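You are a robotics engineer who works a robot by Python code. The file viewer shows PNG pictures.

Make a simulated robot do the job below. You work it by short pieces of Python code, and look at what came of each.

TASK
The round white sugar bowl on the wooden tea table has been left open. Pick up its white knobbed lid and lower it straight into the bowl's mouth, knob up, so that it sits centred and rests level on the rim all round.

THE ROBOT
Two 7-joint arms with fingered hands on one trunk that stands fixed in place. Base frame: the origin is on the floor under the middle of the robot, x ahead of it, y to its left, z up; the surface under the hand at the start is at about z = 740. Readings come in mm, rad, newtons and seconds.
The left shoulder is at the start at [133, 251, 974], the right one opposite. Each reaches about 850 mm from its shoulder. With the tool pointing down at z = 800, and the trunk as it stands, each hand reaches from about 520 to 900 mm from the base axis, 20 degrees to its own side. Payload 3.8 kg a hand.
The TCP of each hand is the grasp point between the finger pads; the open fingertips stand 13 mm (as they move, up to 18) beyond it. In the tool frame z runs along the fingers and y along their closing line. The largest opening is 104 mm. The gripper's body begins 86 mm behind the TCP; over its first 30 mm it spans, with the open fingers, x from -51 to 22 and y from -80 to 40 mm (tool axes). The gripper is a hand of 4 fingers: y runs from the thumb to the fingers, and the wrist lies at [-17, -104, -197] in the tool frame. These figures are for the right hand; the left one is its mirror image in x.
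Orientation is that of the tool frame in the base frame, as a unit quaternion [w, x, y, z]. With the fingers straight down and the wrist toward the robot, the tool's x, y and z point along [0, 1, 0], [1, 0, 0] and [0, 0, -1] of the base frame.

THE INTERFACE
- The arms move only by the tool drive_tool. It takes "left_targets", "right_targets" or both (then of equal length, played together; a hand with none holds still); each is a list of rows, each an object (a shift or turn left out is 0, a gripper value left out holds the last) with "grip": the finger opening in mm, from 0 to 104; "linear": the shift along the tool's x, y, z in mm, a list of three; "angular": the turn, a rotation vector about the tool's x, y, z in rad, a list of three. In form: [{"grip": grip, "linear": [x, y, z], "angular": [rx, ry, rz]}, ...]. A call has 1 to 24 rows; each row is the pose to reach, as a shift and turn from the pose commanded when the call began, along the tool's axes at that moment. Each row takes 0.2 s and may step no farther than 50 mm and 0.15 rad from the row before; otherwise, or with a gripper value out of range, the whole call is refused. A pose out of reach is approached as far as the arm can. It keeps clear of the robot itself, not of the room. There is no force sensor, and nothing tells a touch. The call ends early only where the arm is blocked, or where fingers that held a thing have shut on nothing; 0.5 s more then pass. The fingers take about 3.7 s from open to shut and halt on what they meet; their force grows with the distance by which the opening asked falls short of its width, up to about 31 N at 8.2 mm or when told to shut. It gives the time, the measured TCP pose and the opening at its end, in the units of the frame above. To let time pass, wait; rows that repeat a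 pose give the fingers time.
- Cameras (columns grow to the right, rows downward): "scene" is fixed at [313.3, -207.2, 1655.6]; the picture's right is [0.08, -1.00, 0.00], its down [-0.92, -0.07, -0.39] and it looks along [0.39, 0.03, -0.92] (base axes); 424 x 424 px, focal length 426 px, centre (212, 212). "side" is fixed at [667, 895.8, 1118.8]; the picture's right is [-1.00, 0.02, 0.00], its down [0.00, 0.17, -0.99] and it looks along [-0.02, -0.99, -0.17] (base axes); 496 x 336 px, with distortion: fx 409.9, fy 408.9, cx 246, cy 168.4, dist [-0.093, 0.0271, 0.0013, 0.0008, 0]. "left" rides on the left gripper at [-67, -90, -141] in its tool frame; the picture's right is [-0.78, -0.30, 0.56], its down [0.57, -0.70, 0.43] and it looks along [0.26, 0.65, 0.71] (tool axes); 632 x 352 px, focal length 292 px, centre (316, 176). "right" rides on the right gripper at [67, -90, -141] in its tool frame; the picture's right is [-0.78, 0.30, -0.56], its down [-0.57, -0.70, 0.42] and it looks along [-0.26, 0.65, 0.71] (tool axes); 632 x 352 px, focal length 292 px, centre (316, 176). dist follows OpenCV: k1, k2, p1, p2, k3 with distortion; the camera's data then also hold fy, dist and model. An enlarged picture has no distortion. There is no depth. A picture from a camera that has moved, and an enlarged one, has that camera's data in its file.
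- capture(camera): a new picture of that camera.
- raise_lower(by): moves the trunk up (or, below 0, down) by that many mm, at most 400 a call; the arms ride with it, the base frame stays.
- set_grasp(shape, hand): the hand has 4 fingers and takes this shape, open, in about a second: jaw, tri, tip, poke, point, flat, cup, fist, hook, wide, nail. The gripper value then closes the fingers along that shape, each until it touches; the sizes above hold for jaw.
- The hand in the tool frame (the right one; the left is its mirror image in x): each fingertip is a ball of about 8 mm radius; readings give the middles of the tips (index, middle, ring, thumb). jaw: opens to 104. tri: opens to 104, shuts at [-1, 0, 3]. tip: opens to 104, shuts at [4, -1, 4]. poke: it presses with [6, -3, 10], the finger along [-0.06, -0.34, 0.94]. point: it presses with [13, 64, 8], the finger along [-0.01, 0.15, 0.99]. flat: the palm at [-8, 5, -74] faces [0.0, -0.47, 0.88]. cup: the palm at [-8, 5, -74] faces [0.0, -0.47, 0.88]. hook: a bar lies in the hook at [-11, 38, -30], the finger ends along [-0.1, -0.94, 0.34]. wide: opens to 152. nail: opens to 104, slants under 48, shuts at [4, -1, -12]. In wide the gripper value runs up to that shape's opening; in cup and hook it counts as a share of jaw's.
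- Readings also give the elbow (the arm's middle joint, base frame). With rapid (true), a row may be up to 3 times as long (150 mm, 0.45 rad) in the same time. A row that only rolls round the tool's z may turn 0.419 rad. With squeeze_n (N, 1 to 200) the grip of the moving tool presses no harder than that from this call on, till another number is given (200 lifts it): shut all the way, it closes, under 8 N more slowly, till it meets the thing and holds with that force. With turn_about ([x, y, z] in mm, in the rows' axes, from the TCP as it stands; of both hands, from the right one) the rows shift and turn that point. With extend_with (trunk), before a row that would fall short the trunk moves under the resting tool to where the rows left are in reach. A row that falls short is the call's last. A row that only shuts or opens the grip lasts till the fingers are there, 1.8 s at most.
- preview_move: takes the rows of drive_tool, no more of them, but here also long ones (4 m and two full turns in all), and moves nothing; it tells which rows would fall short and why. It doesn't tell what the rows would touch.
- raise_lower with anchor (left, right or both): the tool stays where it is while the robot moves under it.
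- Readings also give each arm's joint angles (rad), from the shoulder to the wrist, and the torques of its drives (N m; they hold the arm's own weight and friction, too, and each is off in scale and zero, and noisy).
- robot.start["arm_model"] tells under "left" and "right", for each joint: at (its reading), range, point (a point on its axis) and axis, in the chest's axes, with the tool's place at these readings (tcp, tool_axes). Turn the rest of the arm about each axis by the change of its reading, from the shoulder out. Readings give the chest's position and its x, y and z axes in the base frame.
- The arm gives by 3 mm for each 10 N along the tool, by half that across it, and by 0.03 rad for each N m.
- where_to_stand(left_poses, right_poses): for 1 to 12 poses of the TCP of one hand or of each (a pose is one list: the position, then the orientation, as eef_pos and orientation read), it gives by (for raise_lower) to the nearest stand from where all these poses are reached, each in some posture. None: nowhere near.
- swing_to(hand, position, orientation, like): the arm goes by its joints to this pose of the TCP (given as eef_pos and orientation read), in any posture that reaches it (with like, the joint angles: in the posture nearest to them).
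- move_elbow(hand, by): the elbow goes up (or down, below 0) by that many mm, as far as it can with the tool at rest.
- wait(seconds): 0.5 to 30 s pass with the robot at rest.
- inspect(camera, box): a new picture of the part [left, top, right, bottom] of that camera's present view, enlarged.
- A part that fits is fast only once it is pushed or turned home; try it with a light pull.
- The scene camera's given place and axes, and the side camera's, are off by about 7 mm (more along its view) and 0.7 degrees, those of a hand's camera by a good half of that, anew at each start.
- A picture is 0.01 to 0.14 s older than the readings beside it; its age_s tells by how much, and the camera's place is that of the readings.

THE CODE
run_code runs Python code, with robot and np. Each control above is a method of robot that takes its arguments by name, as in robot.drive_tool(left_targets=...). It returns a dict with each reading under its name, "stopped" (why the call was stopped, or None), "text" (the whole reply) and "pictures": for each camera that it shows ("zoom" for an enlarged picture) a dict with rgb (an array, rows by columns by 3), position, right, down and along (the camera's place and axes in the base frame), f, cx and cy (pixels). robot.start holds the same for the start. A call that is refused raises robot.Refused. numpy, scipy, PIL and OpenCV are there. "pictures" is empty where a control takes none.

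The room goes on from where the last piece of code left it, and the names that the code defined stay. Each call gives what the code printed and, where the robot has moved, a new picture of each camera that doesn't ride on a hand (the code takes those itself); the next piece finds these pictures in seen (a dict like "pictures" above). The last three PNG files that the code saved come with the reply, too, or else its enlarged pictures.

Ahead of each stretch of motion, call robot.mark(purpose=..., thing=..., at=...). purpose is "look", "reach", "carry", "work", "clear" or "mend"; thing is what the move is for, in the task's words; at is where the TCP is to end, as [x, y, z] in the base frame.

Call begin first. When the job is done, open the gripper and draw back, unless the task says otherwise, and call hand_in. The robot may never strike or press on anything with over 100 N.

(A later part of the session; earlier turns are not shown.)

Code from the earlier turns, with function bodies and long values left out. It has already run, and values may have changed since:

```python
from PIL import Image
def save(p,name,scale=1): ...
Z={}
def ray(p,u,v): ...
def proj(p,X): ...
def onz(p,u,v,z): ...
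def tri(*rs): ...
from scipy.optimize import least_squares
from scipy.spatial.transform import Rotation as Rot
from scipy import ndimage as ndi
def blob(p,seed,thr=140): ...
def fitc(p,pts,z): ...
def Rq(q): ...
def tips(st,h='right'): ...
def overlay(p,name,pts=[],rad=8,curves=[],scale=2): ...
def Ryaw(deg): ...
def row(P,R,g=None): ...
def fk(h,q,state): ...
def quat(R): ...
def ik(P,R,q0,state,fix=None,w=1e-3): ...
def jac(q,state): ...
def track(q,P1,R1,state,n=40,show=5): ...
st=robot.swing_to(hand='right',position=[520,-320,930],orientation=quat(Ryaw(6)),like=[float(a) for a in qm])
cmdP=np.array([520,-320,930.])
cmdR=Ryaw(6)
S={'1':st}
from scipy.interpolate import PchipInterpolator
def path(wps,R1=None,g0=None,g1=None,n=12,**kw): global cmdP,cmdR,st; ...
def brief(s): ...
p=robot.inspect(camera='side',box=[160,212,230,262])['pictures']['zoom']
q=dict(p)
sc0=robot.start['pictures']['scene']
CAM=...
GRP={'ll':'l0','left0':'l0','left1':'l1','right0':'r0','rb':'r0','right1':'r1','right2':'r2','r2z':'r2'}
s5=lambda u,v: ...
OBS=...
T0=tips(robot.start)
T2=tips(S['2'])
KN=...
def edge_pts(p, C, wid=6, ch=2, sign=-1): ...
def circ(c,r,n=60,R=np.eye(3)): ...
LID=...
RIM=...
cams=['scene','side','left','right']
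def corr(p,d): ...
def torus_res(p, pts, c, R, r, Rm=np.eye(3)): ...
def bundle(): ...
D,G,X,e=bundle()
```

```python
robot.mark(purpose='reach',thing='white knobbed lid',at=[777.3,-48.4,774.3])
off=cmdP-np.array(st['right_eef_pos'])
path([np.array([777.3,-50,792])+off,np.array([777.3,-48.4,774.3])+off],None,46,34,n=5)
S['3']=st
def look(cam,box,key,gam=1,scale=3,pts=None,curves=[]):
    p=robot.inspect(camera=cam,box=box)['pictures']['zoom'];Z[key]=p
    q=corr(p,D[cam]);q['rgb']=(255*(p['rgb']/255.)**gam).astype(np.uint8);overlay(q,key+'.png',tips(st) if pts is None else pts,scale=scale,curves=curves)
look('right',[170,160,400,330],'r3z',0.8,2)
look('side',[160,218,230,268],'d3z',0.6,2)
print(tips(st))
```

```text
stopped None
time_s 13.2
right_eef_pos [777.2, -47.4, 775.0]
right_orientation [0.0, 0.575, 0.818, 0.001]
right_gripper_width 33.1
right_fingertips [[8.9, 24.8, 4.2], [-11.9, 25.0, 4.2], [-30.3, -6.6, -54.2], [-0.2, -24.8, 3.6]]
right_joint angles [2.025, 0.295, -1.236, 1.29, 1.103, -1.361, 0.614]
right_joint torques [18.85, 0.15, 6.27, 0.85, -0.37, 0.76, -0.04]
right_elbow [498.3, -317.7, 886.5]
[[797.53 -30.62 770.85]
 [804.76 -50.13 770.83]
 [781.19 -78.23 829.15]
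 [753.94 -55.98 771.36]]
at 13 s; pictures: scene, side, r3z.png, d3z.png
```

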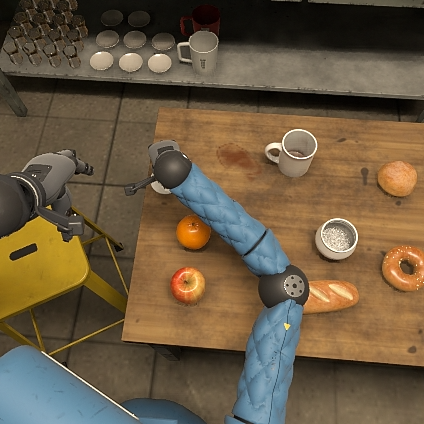

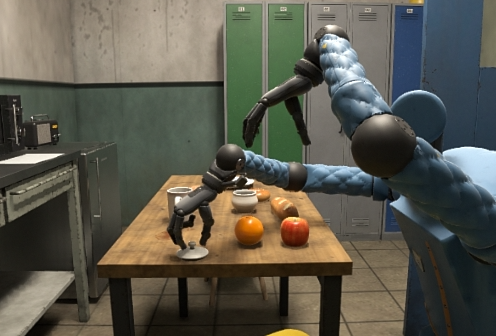

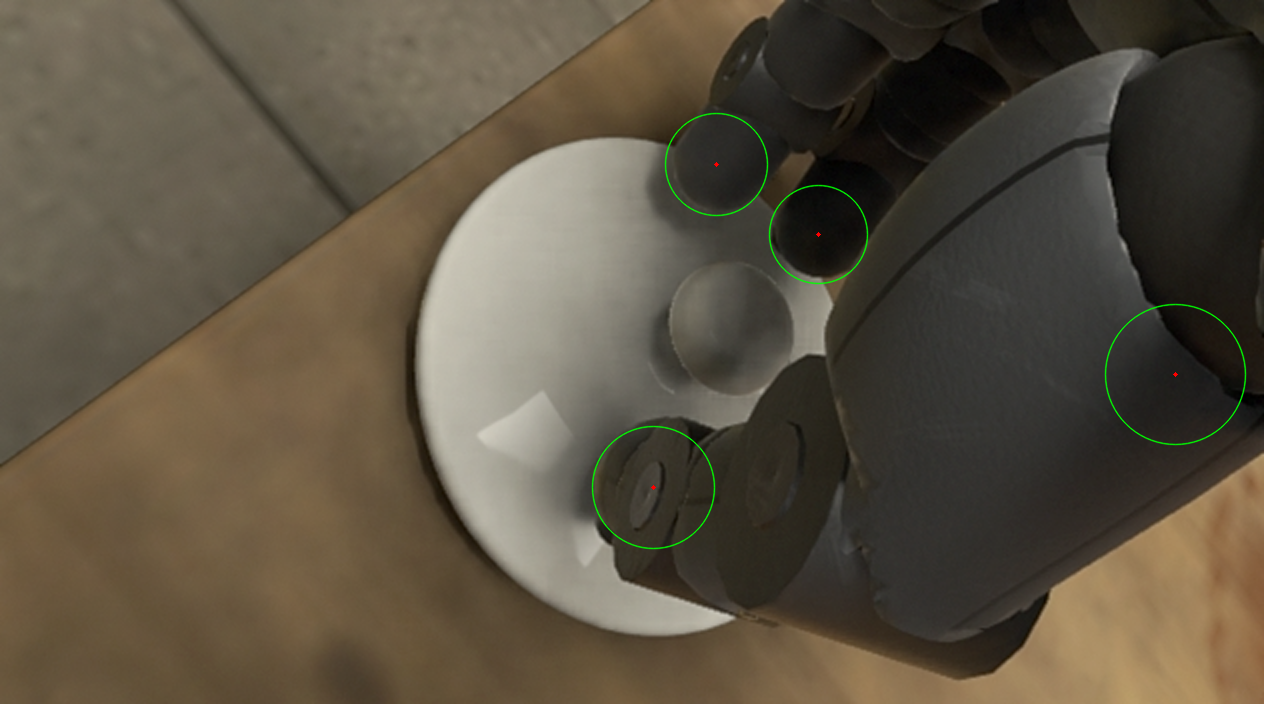

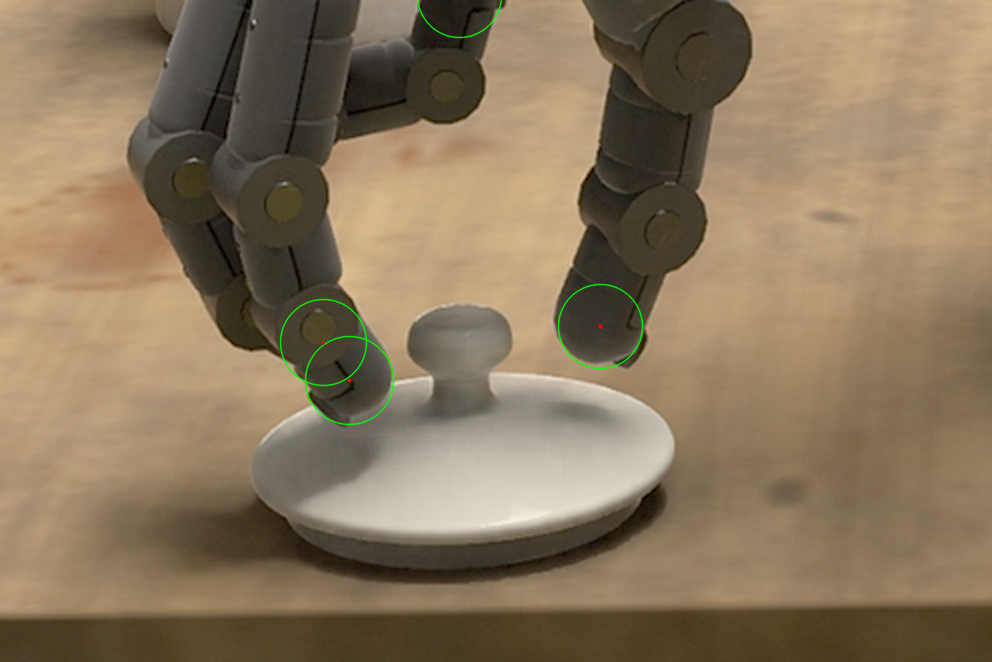

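```python
K,res=tri(ray(corr(Z['r3z'],D['right']),731/2,328/2),ray(corr(Z['d3z'],D['side']),460/2,340/2))
Rt=Rq(st['right_orientation']);Pt=np.array(st['right_eef_pos'])
print(K,res,Rt.T@(K-Pt))
```

```text
[779.49 -49.47 771.43] [0.1, 0.1] [-2.72  1.45  3.57]
at 13 s; pictures: none, as the robot has not moved
```

```python
P1=cmdP+cmdR@np.array([-1.1,0,1.0])
robot.mark(purpose='reach',thing='white knobbed lid',at=[777.6,-48.4,774.0])
st=robot.drive_tool(right_targets=[row(P1,cmdR,27),row(P1,cmdR,0)],squeeze_n=12);cmdP=P1
brief(st);S['4']=st
look('right',[170,160,400,330],'r4z',0.8,2)
look('side',[160,218,230,268],'d4z',0.6,2)
```

```text
stopped None
time_s 15.1
right_eef_pos [777.3, -50.1, 774.9]
right_orientation [-0.001, 0.575, 0.818, 0.002]
right_gripper_width 11.9
right_fingertips [[7.9, 12.1, 4.0], [-11.4, 14.4, 3.6], [-30.9, -7.1, -58.5], [-1.3, -16.5, 3.4]]
right_joint angles [2.021, 0.298, -1.234, 1.292, 1.101, -1.358, 0.611]
right_joint torques [18.56, -0.08, 6.25, 0.73, -0.3, 0.76, -0.09]
right_elbow [496.6, -317.7, 883.0]
at 15 s; pictures: scene, side, r4z.png, d4z.png
```

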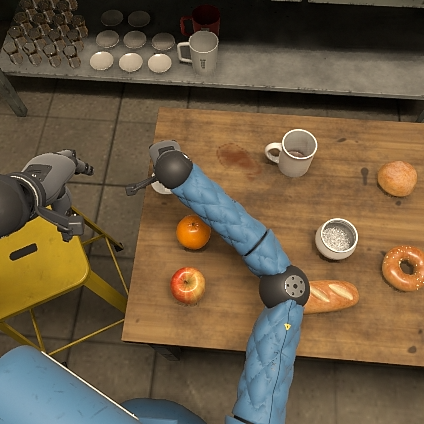

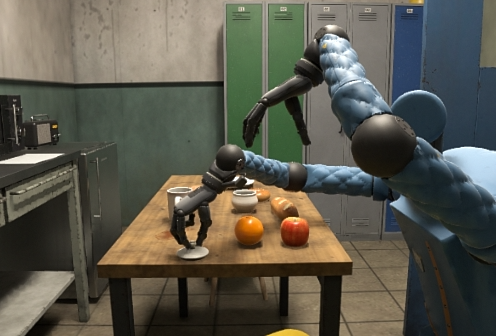

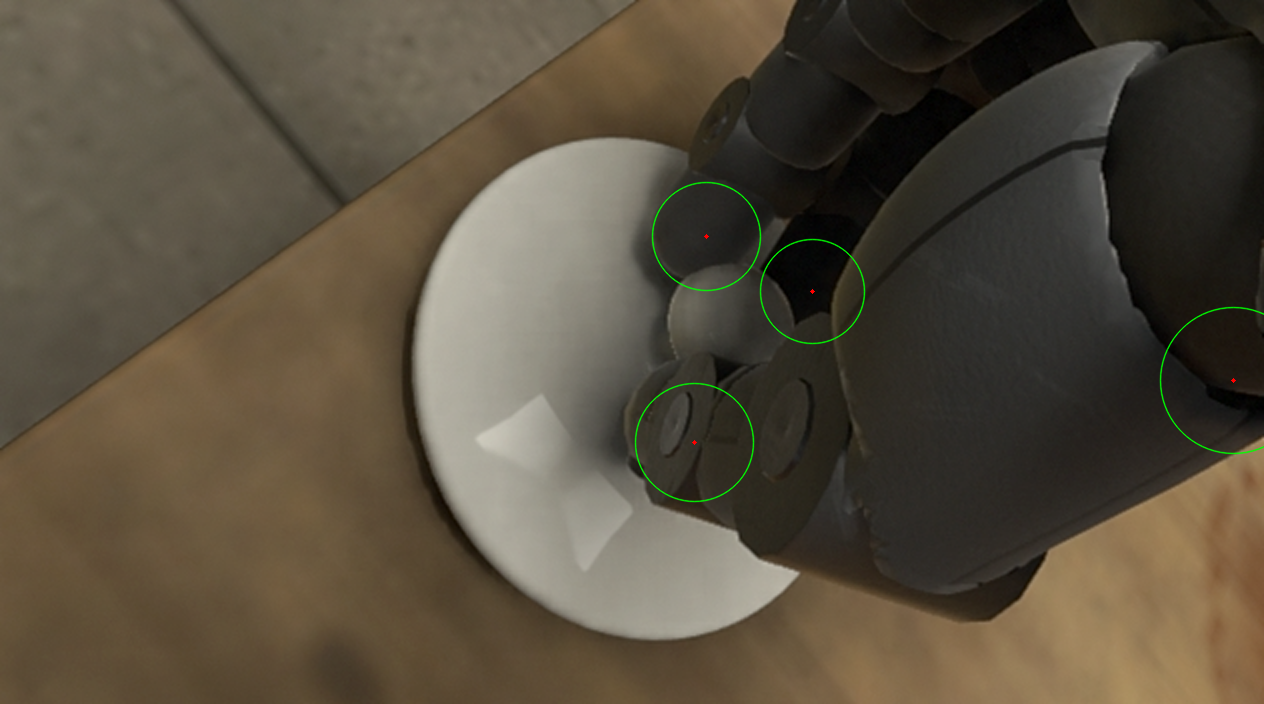

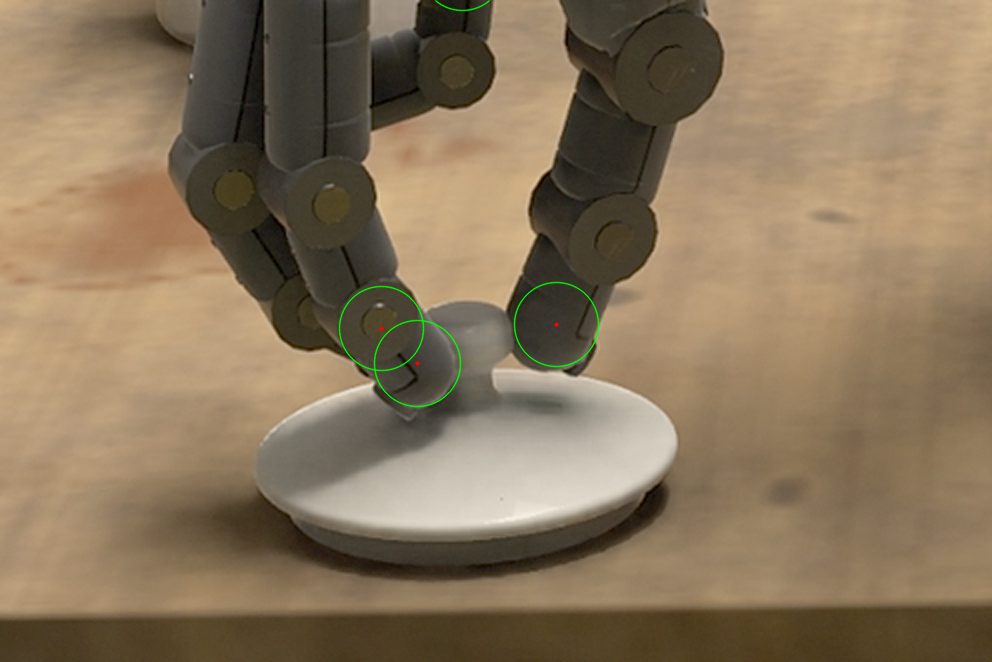

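```python
robot.mark(purpose='carry',thing='white knobbed lid',at=[777.5,-49,815])
path([cmdP+[0,0,40]],n=4);S['5']=st
look('right',[170,160,400,330],'r5z',0.8,2)
look('side',[160,203,230,253],'d5z',0.6,2)
```

```text
stopped None
time_s 16.4
right_eef_pos [778.7, -49.4, 814.3]
right_orientation [-0.001, 0.575, 0.818, 0.002]
right_gripper_width 10.6
right_fingertips [[7.0, 2.2, 0.7], [-10.6, 14.8, 4.1], [-30.2, -4.0, -64.5], [1.8, -11.1, 2.3]]
right_joint angles [2.086, 0.267, -1.197, 1.23, 1.138, -1.414, 0.572]
right_joint torques [19.53, -0.52, 6.07, 0.28, -0.33, 0.89, -0.12]
right_elbow [497.4, -309.6, 906.1]
at 16 s; pictures: scene, side, r5z.png, d5z.png
```

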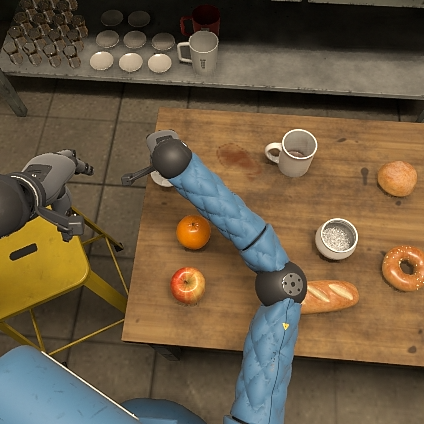

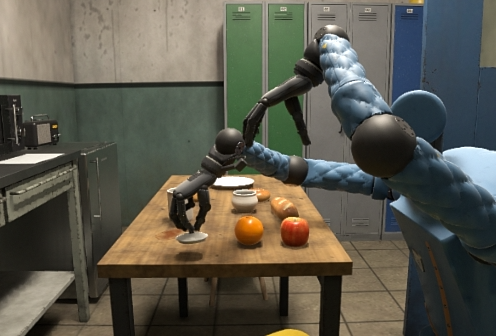

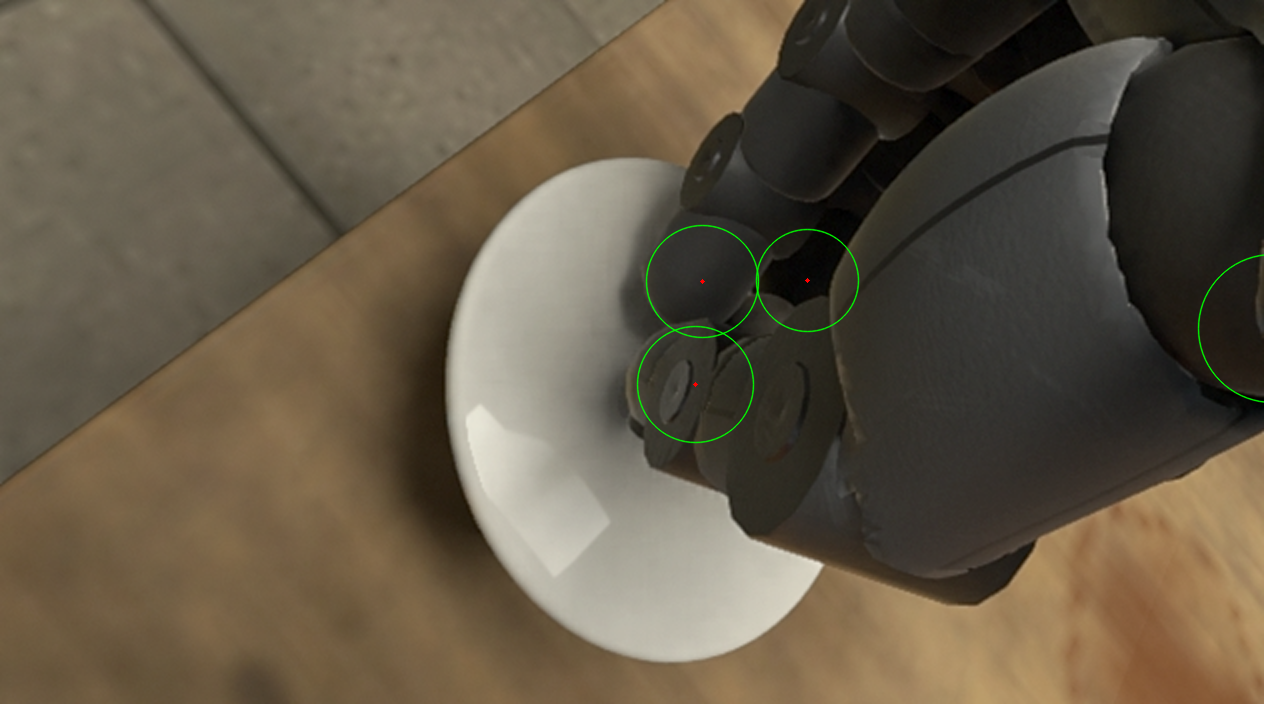

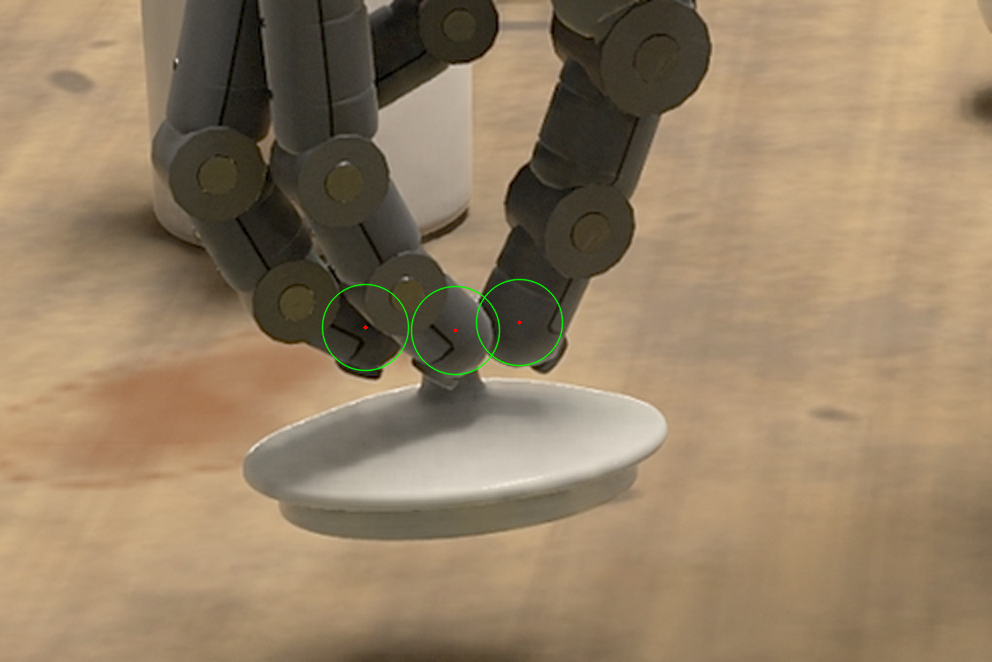

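```python
def fitlid(obs,c0):
    def f(x):
        Rm=Rot.from_rotvec([x[3],x[4],0]).as_matrix()
        return np.concatenate([torus_res(p,pts,x[:3],37.41,1.5,Rm) for p,pts in obs])
    s=least_squares(f,[*c0,0,0],x_scale=[1,1,1,.02,.02],loss='soft_l1',f_scale=.3)
    n=Rot.from_rotvec([s.x[3],s.x[4],0]).as_matrix()[:,2]
    return s.x[:3],n,np.std(s.fun)
o4=[(corr(Z['r4z'],D['right']),np.array([[680,147],[610,137],[520,165],[450,240],[413,360],[440,492],[520,588],[650,640],[740,622],[795,577]])/2),
    (corr(Z['d4z'],D['side']),np.array([[255,465],[678,442],[460,540],[330,521],[600,516],[330,398],[620,387]])/2)]
o5=[(corr(Z['r5z'],D['right']),np.array([[680,165],[625,157],[540,185],[472,270],[446,380],[475,515],[560,622],[670,662],[760,636],[820,570]])/2),
    (corr(Z['d5z'],D['side']),np.array([[243,468],[667,429],[400,508],[290,501],[560,488],[630,464]])/2)]
for k,o in [('4',o4),('5',o5)]:
    Rt=Rq(S[k]['right_orientation']);Pt=np.array(S[k]['right_eef_pos'])
    c,n,sd=fitlid(o,Pt-[0,0,26]); K=Rt.T@(c+22.2*n-Pt)
    print(k,c,n,np.degrees(np.arccos(n[2])),sd,'knob tool',K,Rt.T@n)
    for t in np.array(S[k]['right_fingertips'])[[0,1,3]]: print('   ',t-K,np.linalg.norm(t-K),np.degrees(np.arctan2((t-K)[1],(t-K)[0])))
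r=robot.capture(camera='left');print(r.keys(),r['text'])
look('left',[360,100,480,170],'l5z',0.7,2,pts=[])
look('right',[270,215,360,266],'r5y',0.5,2,pts=[])
```

```text
4 [778.92 -50.54 749.2 ] [-0.  0.  1.] 0.2177308956013953 0.42721467166092986 knob tool [-0.89  1.38  3.5 ] [ 0.01  0.   -1.  ]
    [ 8.79 10.72  0.5 ] 13.875701673037836 50.646816213165984
    [-10.51  13.02   0.1 ] 16.733031823129146 128.89794672010134
    [ -0.41 -17.88  -0.1 ] 17.882405499126488 -91.30443769394454
5 [780.17 -55.26 786.78] [ 0.06 -0.1   0.99] 6.793952480522441 0.1406519909549654 knob tool [-8.6  -0.04  5.44] [-0.11  0.03 -0.99]
    [15.6   2.24 -4.74] 16.45643826090063 8.177078220671904
    [-2.   14.84 -1.34] 15.035657149307099 97.68018965142494
    [ 10.4  -11.06  -3.14] 15.501191424576263 -46.7617835743857
dict_keys(['stopped', 'text', 'taken', 'pictures']) taken
at 16 s; pictures: l5z.png, r5y.png
```

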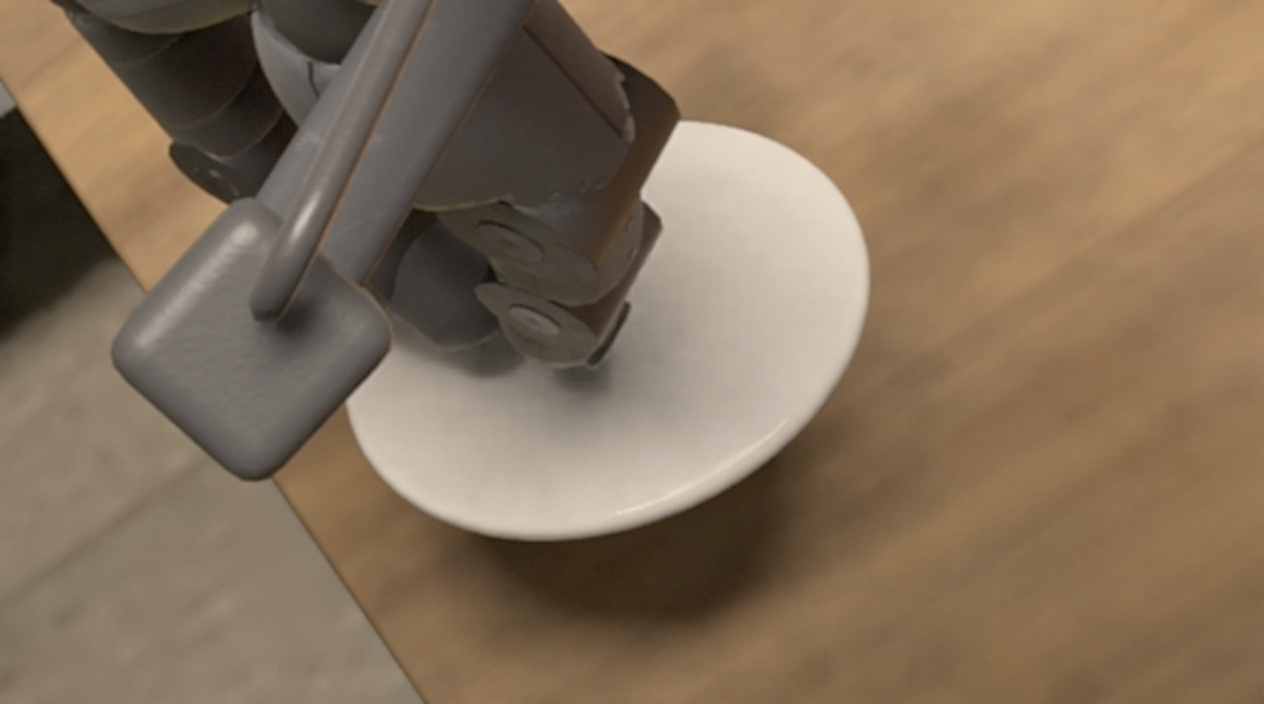

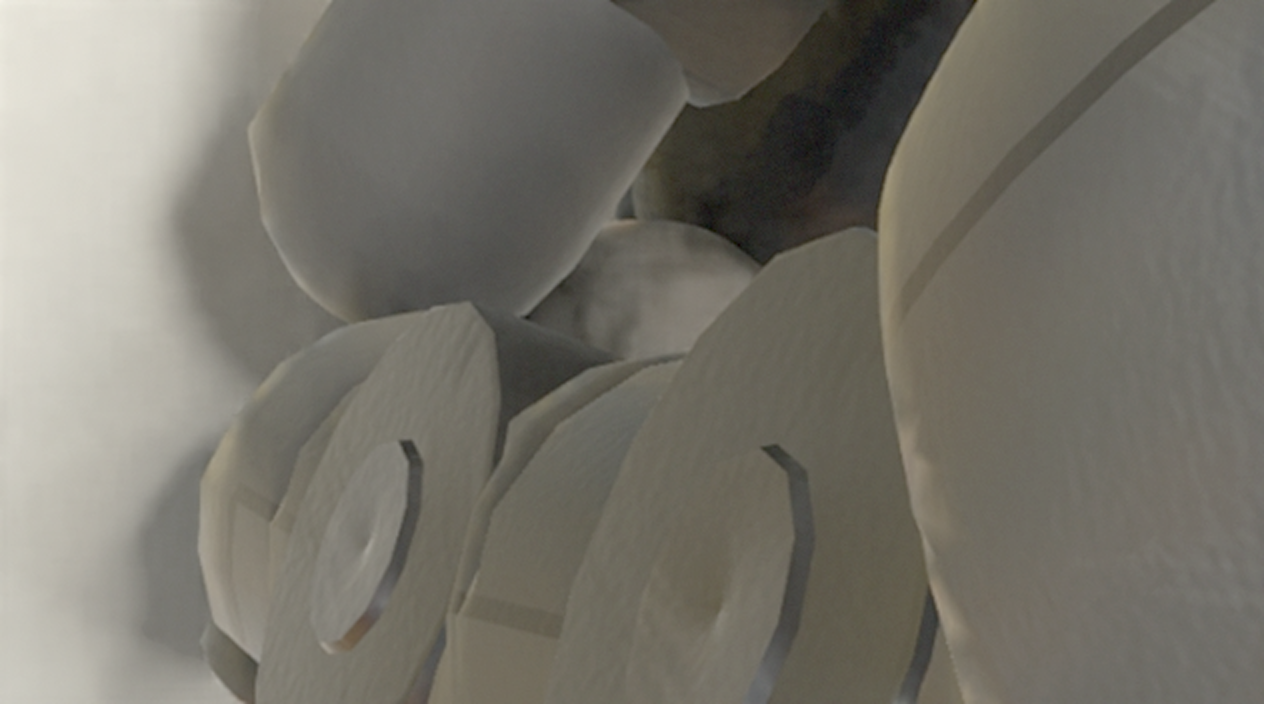

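```python
st=robot.wait(seconds=1.0);brief(st);S['6']=st
look('right',[170,160,400,330],'r6z',0.8,2)
look('side',[160,203,230,253],'d6z',0.6,2)
def Rn(n):
    ax=np.cross([0,0,1],n); s=np.linalg.norm(ax)
    return Rot.from_rotvec(ax/max(s,1e-9)*np.arcsin(s)).as_matrix()
c5,n5,_=fitlid(o5,[780,-55,787])
for a,b,cam in [('r5z','r6z','right'),('d5z','d6z','side')]:
    pa=corr(Z[a],D[cam]); pb=dict(pa); pb['rgb']=Z[b]['rgb']
    C=circ(c5,39.1,40,Rn(n5))
    ea,ga=edge_pts(pa,C); eb,gb=edge_pts(pb,C); m=(ga>10)&(gb>10)
    print(cam,np.c_[ea[m],(eb-ea)[m]].T)
```

```text
stopped None
time_s 17.4
right_eef_pos [778.8, -49.3, 814.3]
right_orientation [-0.001, 0.575, 0.818, 0.002]
right_gripper_width 9.9
right_fingertips [[7.0, 2.2, 0.7], [-10.6, 14.8, 4.1], [-30.2, -4.0, -64.5], [1.8, -11.1, 2.3]]
right_joint angles [2.086, 0.267, -1.197, 1.23, 1.136, -1.412, 0.572]
right_joint torques [19.16, 0.21, 6.28, 0.64, -0.39, 0.79, -0.1]
right_elbow [497.4, -309.6, 906.1]
right [[320.23 305.83 291.59 277.78 264.91 252.92 242.05 233.35 227.08 223.63 223.53 226.94 233.36 243.31 256.35 271.31 287.65 305.02 322.45 339.62 355.9  371.2
  384.96 397.16 407.25]
 [ 79.19  79.77  82.58  88.27  97.1  108.49 122.55 139.57 159.01 180.37 202.97 225.95 248.54 269.64 288.23 303.99 316.47 324.94 329.95 330.86 328.14 322.79
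  314.19 303.16 289.79]
 [ -0.13   0.1    0.29   0.35   0.16   0.     0.    -0.23  -0.24  -0.5   -0.5   -0.98  -0.7   -0.88  -0.99  -1.02  -0.95  -0.65  -0.31   0.06   0.45   0.57
    0.62   0.38   0.21]
 [  1.49   0.99   0.96   0.66   0.19   0.     0.    -0.09  -0.05  -0.03   0.04   0.22   0.26   0.48   0.76   1.1    1.47   1.62   1.72   1.5    1.69   1.11
    0.78   0.33   0.13]]
side [[154.47 167.78 182.74 198.95 215.98 233.28 250.33 267.09 282.45 296.95 308.91 318.96 326.25 330.96 332.84 333.25 331.78 327.12 319.72 310.01 298.42 285.3
  162.33 150.1  139.45 130.77 124.59]
 [247.8  248.99 249.76 249.84 249.21 247.41 244.49 243.22 239.5  237.79 233.13 228.99 224.13 219.66 215.77 212.6  208.28 203.72 199.78 196.85 194.76 192.52
  205.47 210.16 214.65 219.34 224.63]
 [ -0.12  -0.06  -0.01   0.02   0.05   0.05   0.07   0.09   0.11   0.     0.     0.     0.14   0.     0.     0.23   0.16   0.21   0.     0.     0.     0.
    0.32   0.55   0.58   0.85   0.79]
 [  0.99   1.     1.     0.75   0.75   0.5    0.49   0.49   0.49   0.     0.     0.     0.21   0.     0.    -0.09  -0.19  -0.45   0.     0.     0.     0.
    1.21   1.66   1.38   1.53   0.97]]
at 17 s; pictures: scene, side, r6z.png, d6z.png
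```

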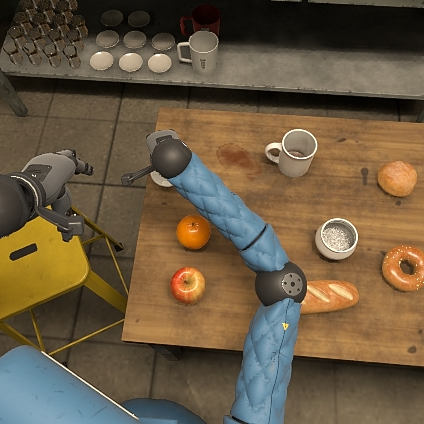

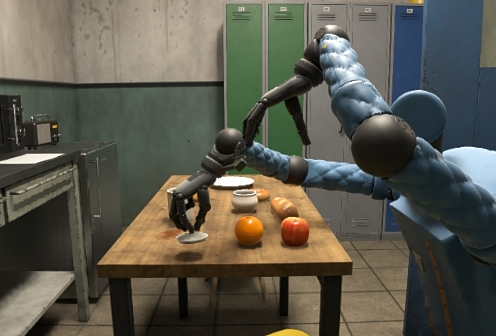

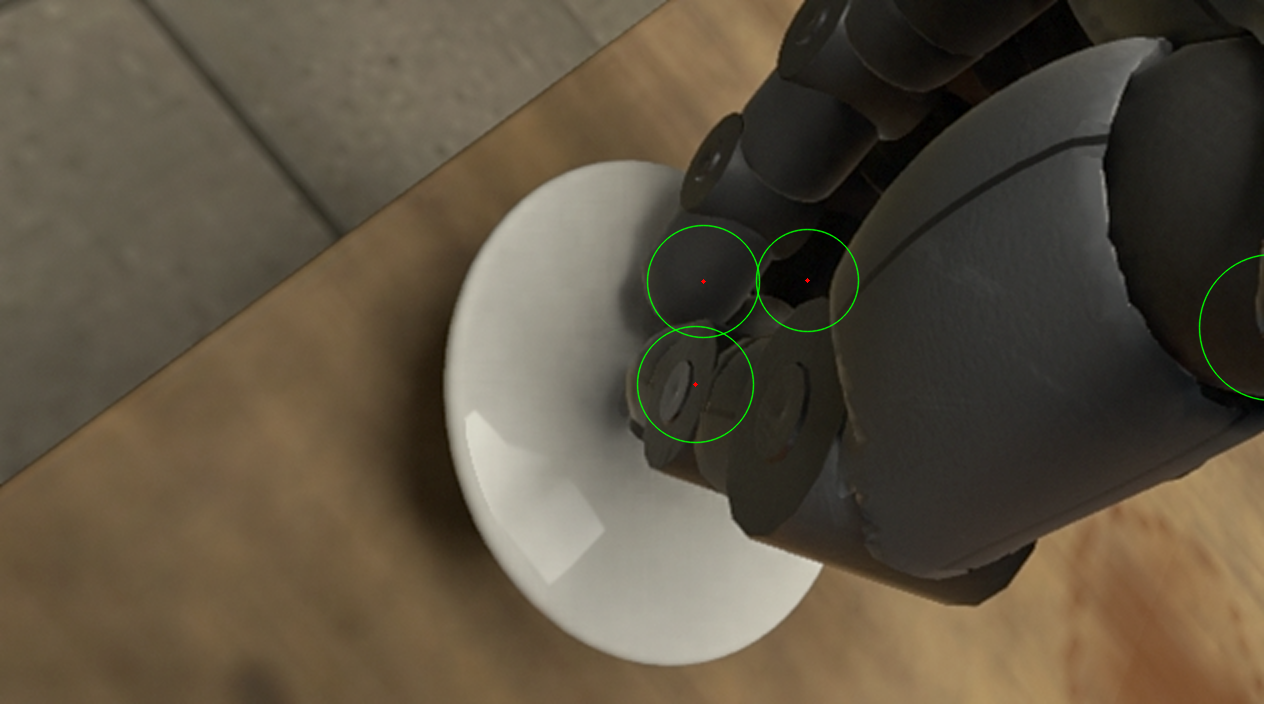

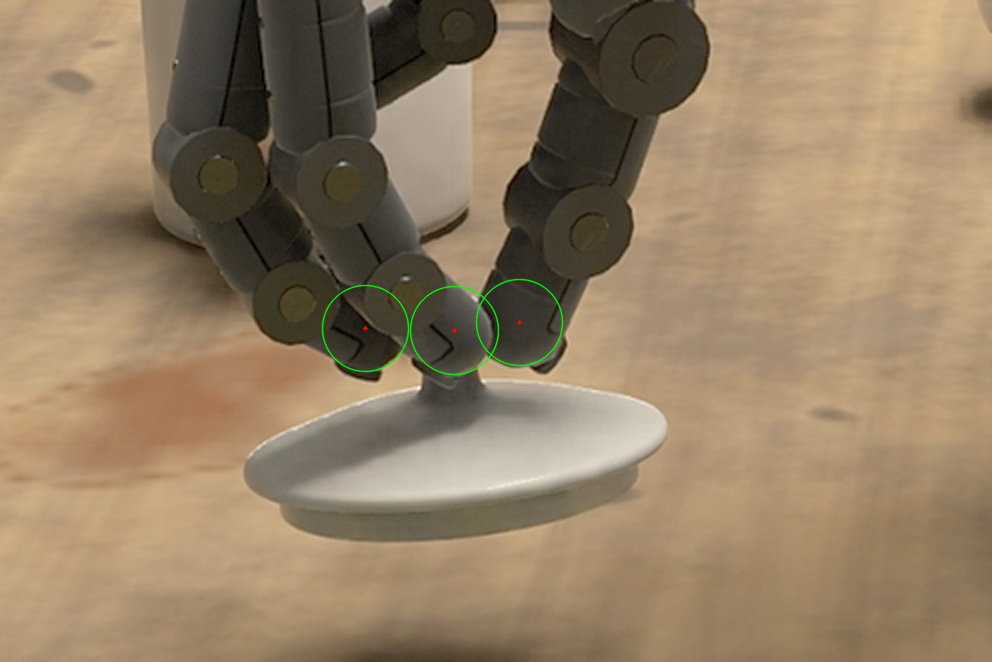

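```python
robot.mark(purpose='mend',thing='white knobbed lid',at=[778.5,-49.5,777.3])
P1=cmdP+[0,0,-37]
rows=[row(cmdP+[0,0,-d],cmdR) for d in (10,24,33,37)]+[row(P1,cmdR,34)]
st=robot.drive_tool(right_targets=rows);cmdP=P1;brief(st);S['7']=st
look('right',[170,160,400,330],'r7z',0.8,2)
look('side',[160,218,230,268],'d7z',0.6,2)
```

```text
stopped None
time_s 19.7
right_eef_pos [777.7, -48.0, 778.2]
right_orientation [-0.001, 0.575, 0.818, 0.002]
right_gripper_width 34.7
right_fingertips [[9.0, 23.1, 4.5], [-11.3, 25.2, 3.7], [-29.8, -6.7, -53.7], [1.0, -25.6, 2.1]]
right_joint angles [2.035, 0.297, -1.241, 1.29, 1.112, -1.36, 0.614]
right_joint torques [18.85, -0.42, 6.62, 0.71, -0.31, 0.71, -0.1]
right_elbow [497.5, -319.3, 885.3]
at 20 s; pictures: scene, side, r7z.png, d7z.png
```

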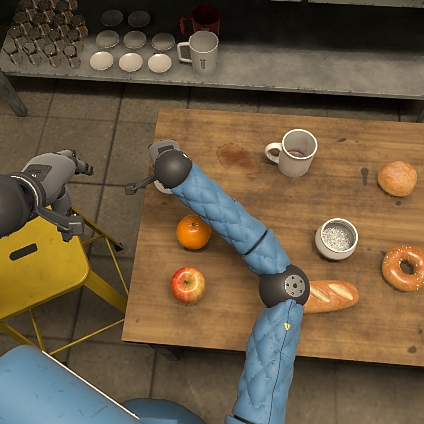

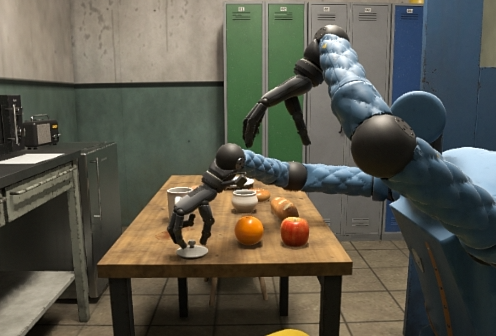

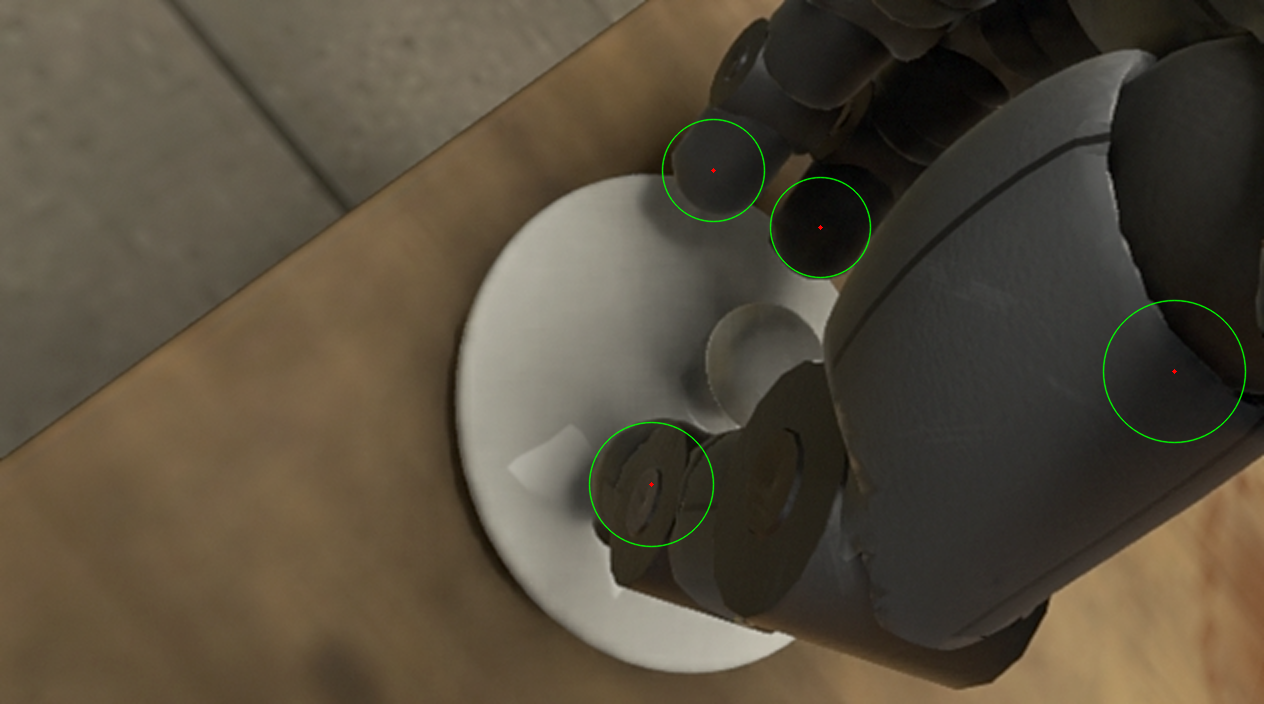

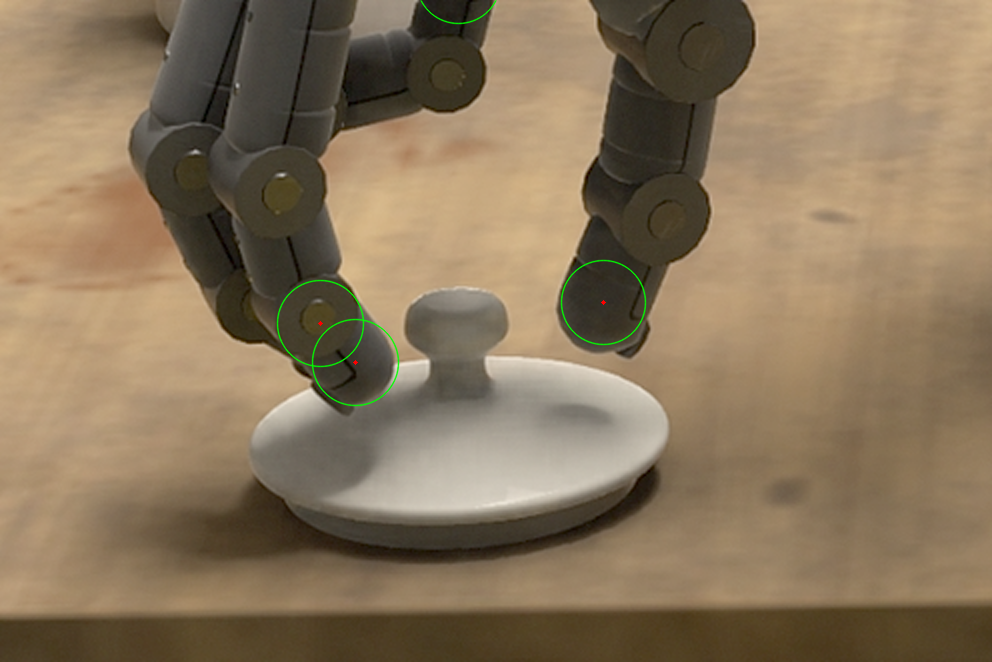

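```python
Rt=Rq(st['right_orientation']);Pt=np.array(st['right_eef_pos'])
K,res=tri(ray(corr(Z['r7z'],D['right']),767/2,368/2),ray(corr(Z['d7z'],D['side']),456.5/2,323/2))
print(K,res,Rt.T@(K-Pt))
assert np.linalg.norm(K-[780,-58,771.4])<4
K[2]=771.4
P1=K-cmdR@np.array([0.2,1.0,0.0]); print(P1,cmdP)
P1c=P1+np.array([0.7,0.9,-0.6])
robot.mark(purpose='mend',thing='white knobbed lid',at=[float(a) for a in P1])
path([P1c],None,34,28,n=3);S['8']=st
Rt=Rq(st['right_orientation']);Pt=np.array(st['right_eef_pos']);print(Rt.T@(K-Pt))
look('right',[170,160,400,330],'r8z',0.8,2)
look('side',[160,218,230,268],'d8z',0.6,2)
```

```text
[781.42 -58.67 771.61] [0.4, 0.4] [-11.32  -0.12   6.54]
[780.55 -59.2  771.4 ] [778.68 -48.13 776.6 ]
stopped None
time_s 20.9
right_eef_pos [780.7, -58.8, 770.5]
right_orientation [-0.001, 0.575, 0.818, 0.002]
right_gripper_width 27.4
right_fingertips [[9.4, 21.9, 4.1], [-11.1, 22.1, 3.9], [-29.8, -6.7, -53.7], [0.5, -22.4, 3.3]]
right_joint angles [2.019, 0.321, -1.237, 1.297, 1.11, -1.347, 0.597]
right_joint torques [18.5, -0.8, 6.17, 0.3, -0.34, 0.73, -0.15]
right_elbow [497.6, -326.1, 880.2]
[-0.12  0.73 -0.9 ]
at 21 s; pictures: scene, side, r8z.png, d8z.png
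```

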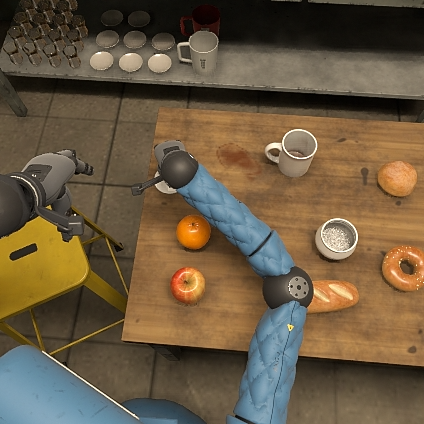

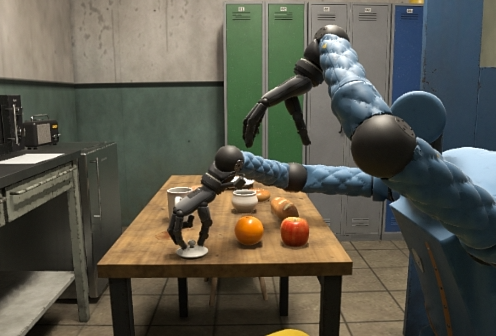

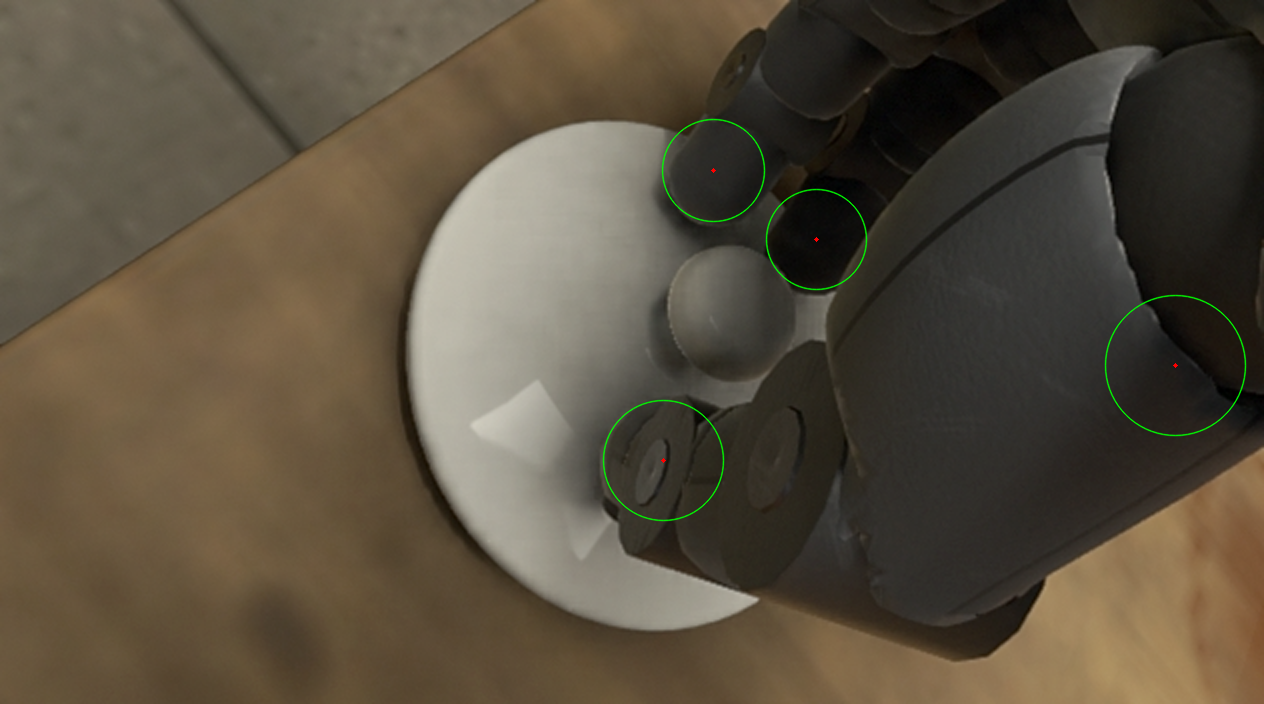

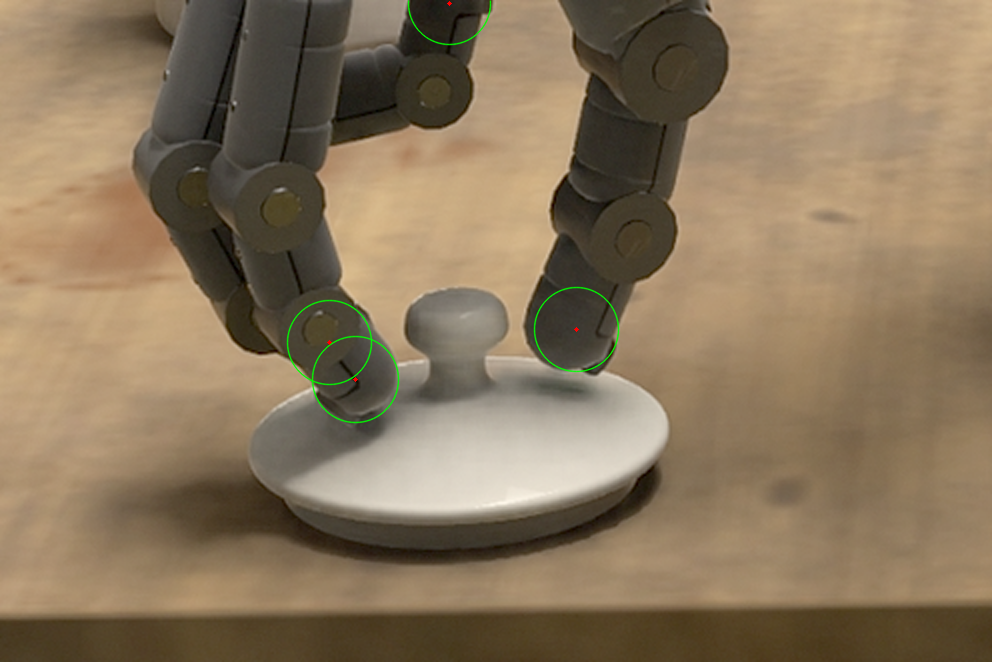

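```python
st=robot.drive_tool(right_targets=[{'grip':0}],squeeze_n=4.5);brief(st);S['9']=st
look('right',[170,160,400,330],'r9z',0.8,2)
look('side',[160,218,230,268],'d9z',0.6,2)
```

```text
stopped None
time_s 22.6
right_eef_pos [780.5, -58.6, 770.9]
right_orientation [0.0, 0.575, 0.818, 0.002]
right_gripper_width 12.0
right_fingertips [[8.7, 12.1, 4.2], [-10.9, 9.6, 4.3], [-30.3, -6.9, -58.4], [0.1, -18.6, 2.7]]
right_joint angles [2.019, 0.319, -1.237, 1.297, 1.108, -1.347, 0.599]
right_joint torques [17.66, 0.04, 5.53, 0.14, -0.31, 0.63, -0.07]
right_elbow [497.6, -326.1, 880.2]
at 23 s; pictures: scene, side, r9z.png, d9z.png
```

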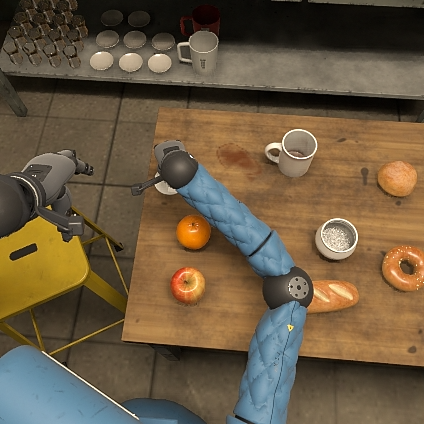

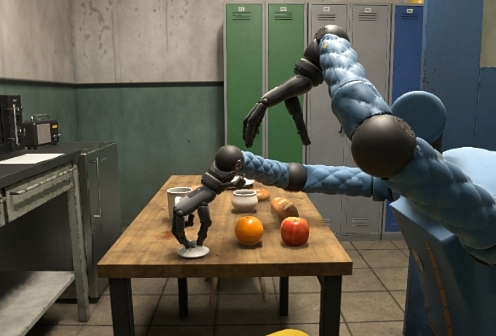

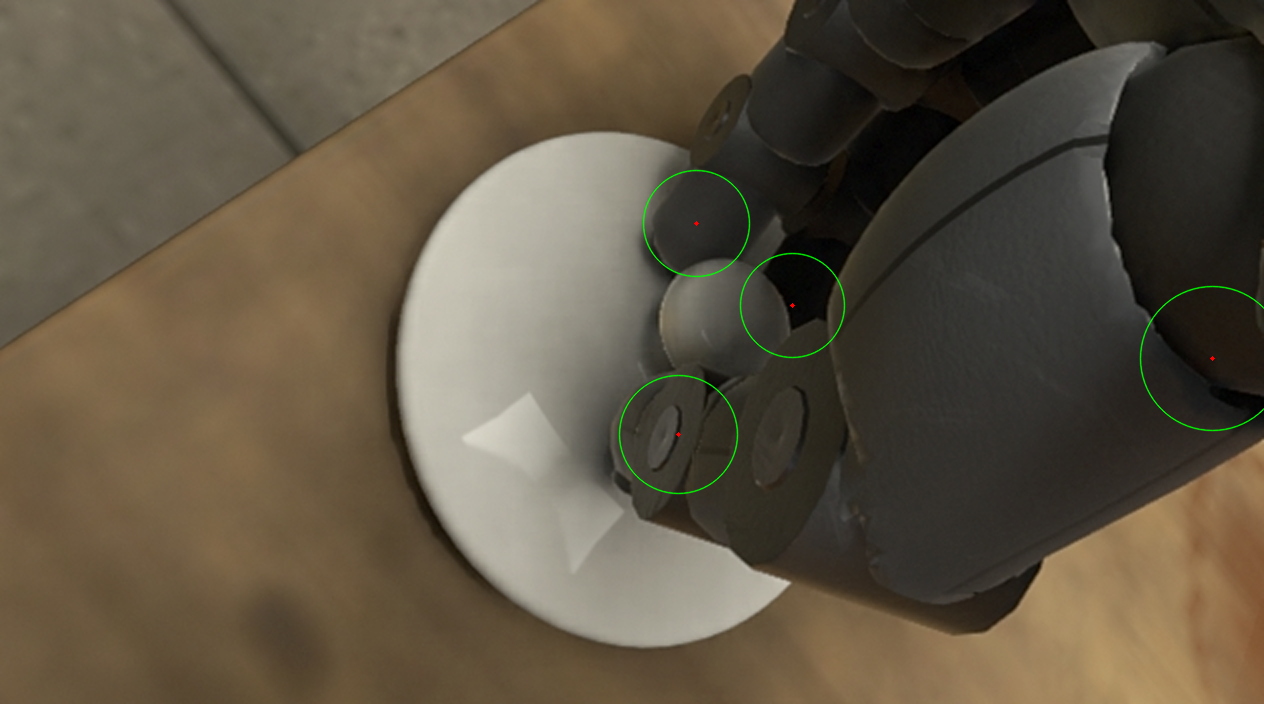

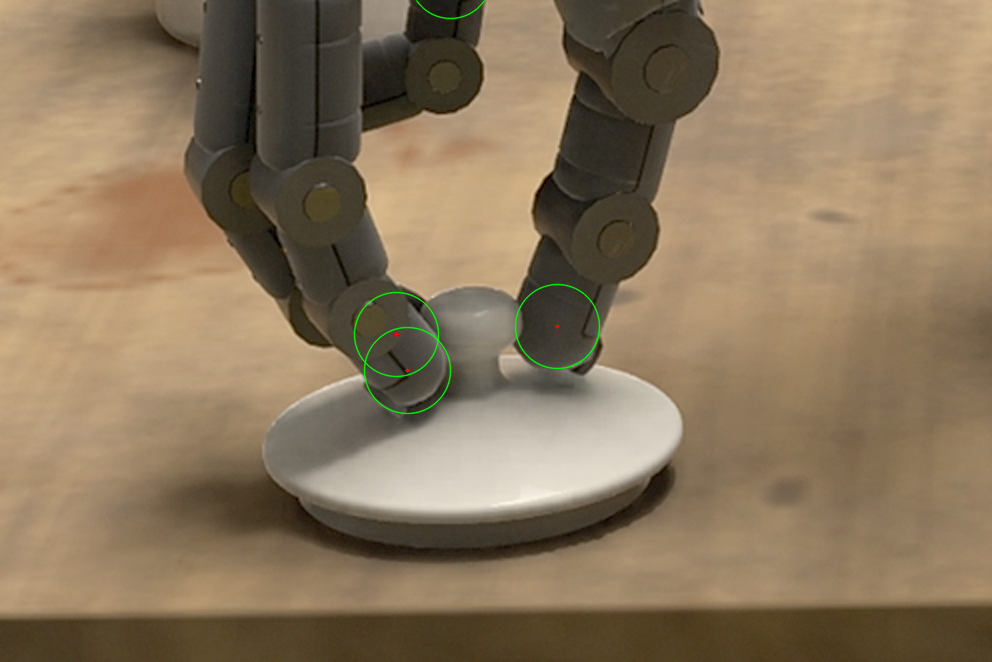

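```python
robot.mark(purpose='carry',thing='white knobbed lid',at=[780.5,-58.6,801])
path([cmdP+[0,0,30]],n=4);S['10']=st
look('right',[170,160,400,330],'r10z',0.8,2)
look('side',[160,206,230,256],'d10z',0.6,2)
```

```text
stopped None
time_s 23.8
right_eef_pos [780.7, -57.4, 800.2]
right_orientation [-0.001, 0.575, 0.818, 0.002]
right_gripper_width 12.3
right_fingertips [[8.2, 13.0, 4.0], [-10.8, 9.5, 3.9], [-29.6, -5.9, -60.7], [0.1, -18.6, 2.7]]
right_joint angles [2.066, 0.3, -1.21, 1.258, 1.136, -1.393, 0.572]
right_joint torques [19.28, -0.48, 6.29, 0.29, -0.3, 0.74, -0.1]
right_elbow [496.4, -321.6, 894.8]
at 24 s; pictures: scene, side, r10z.png, d10z.png
```

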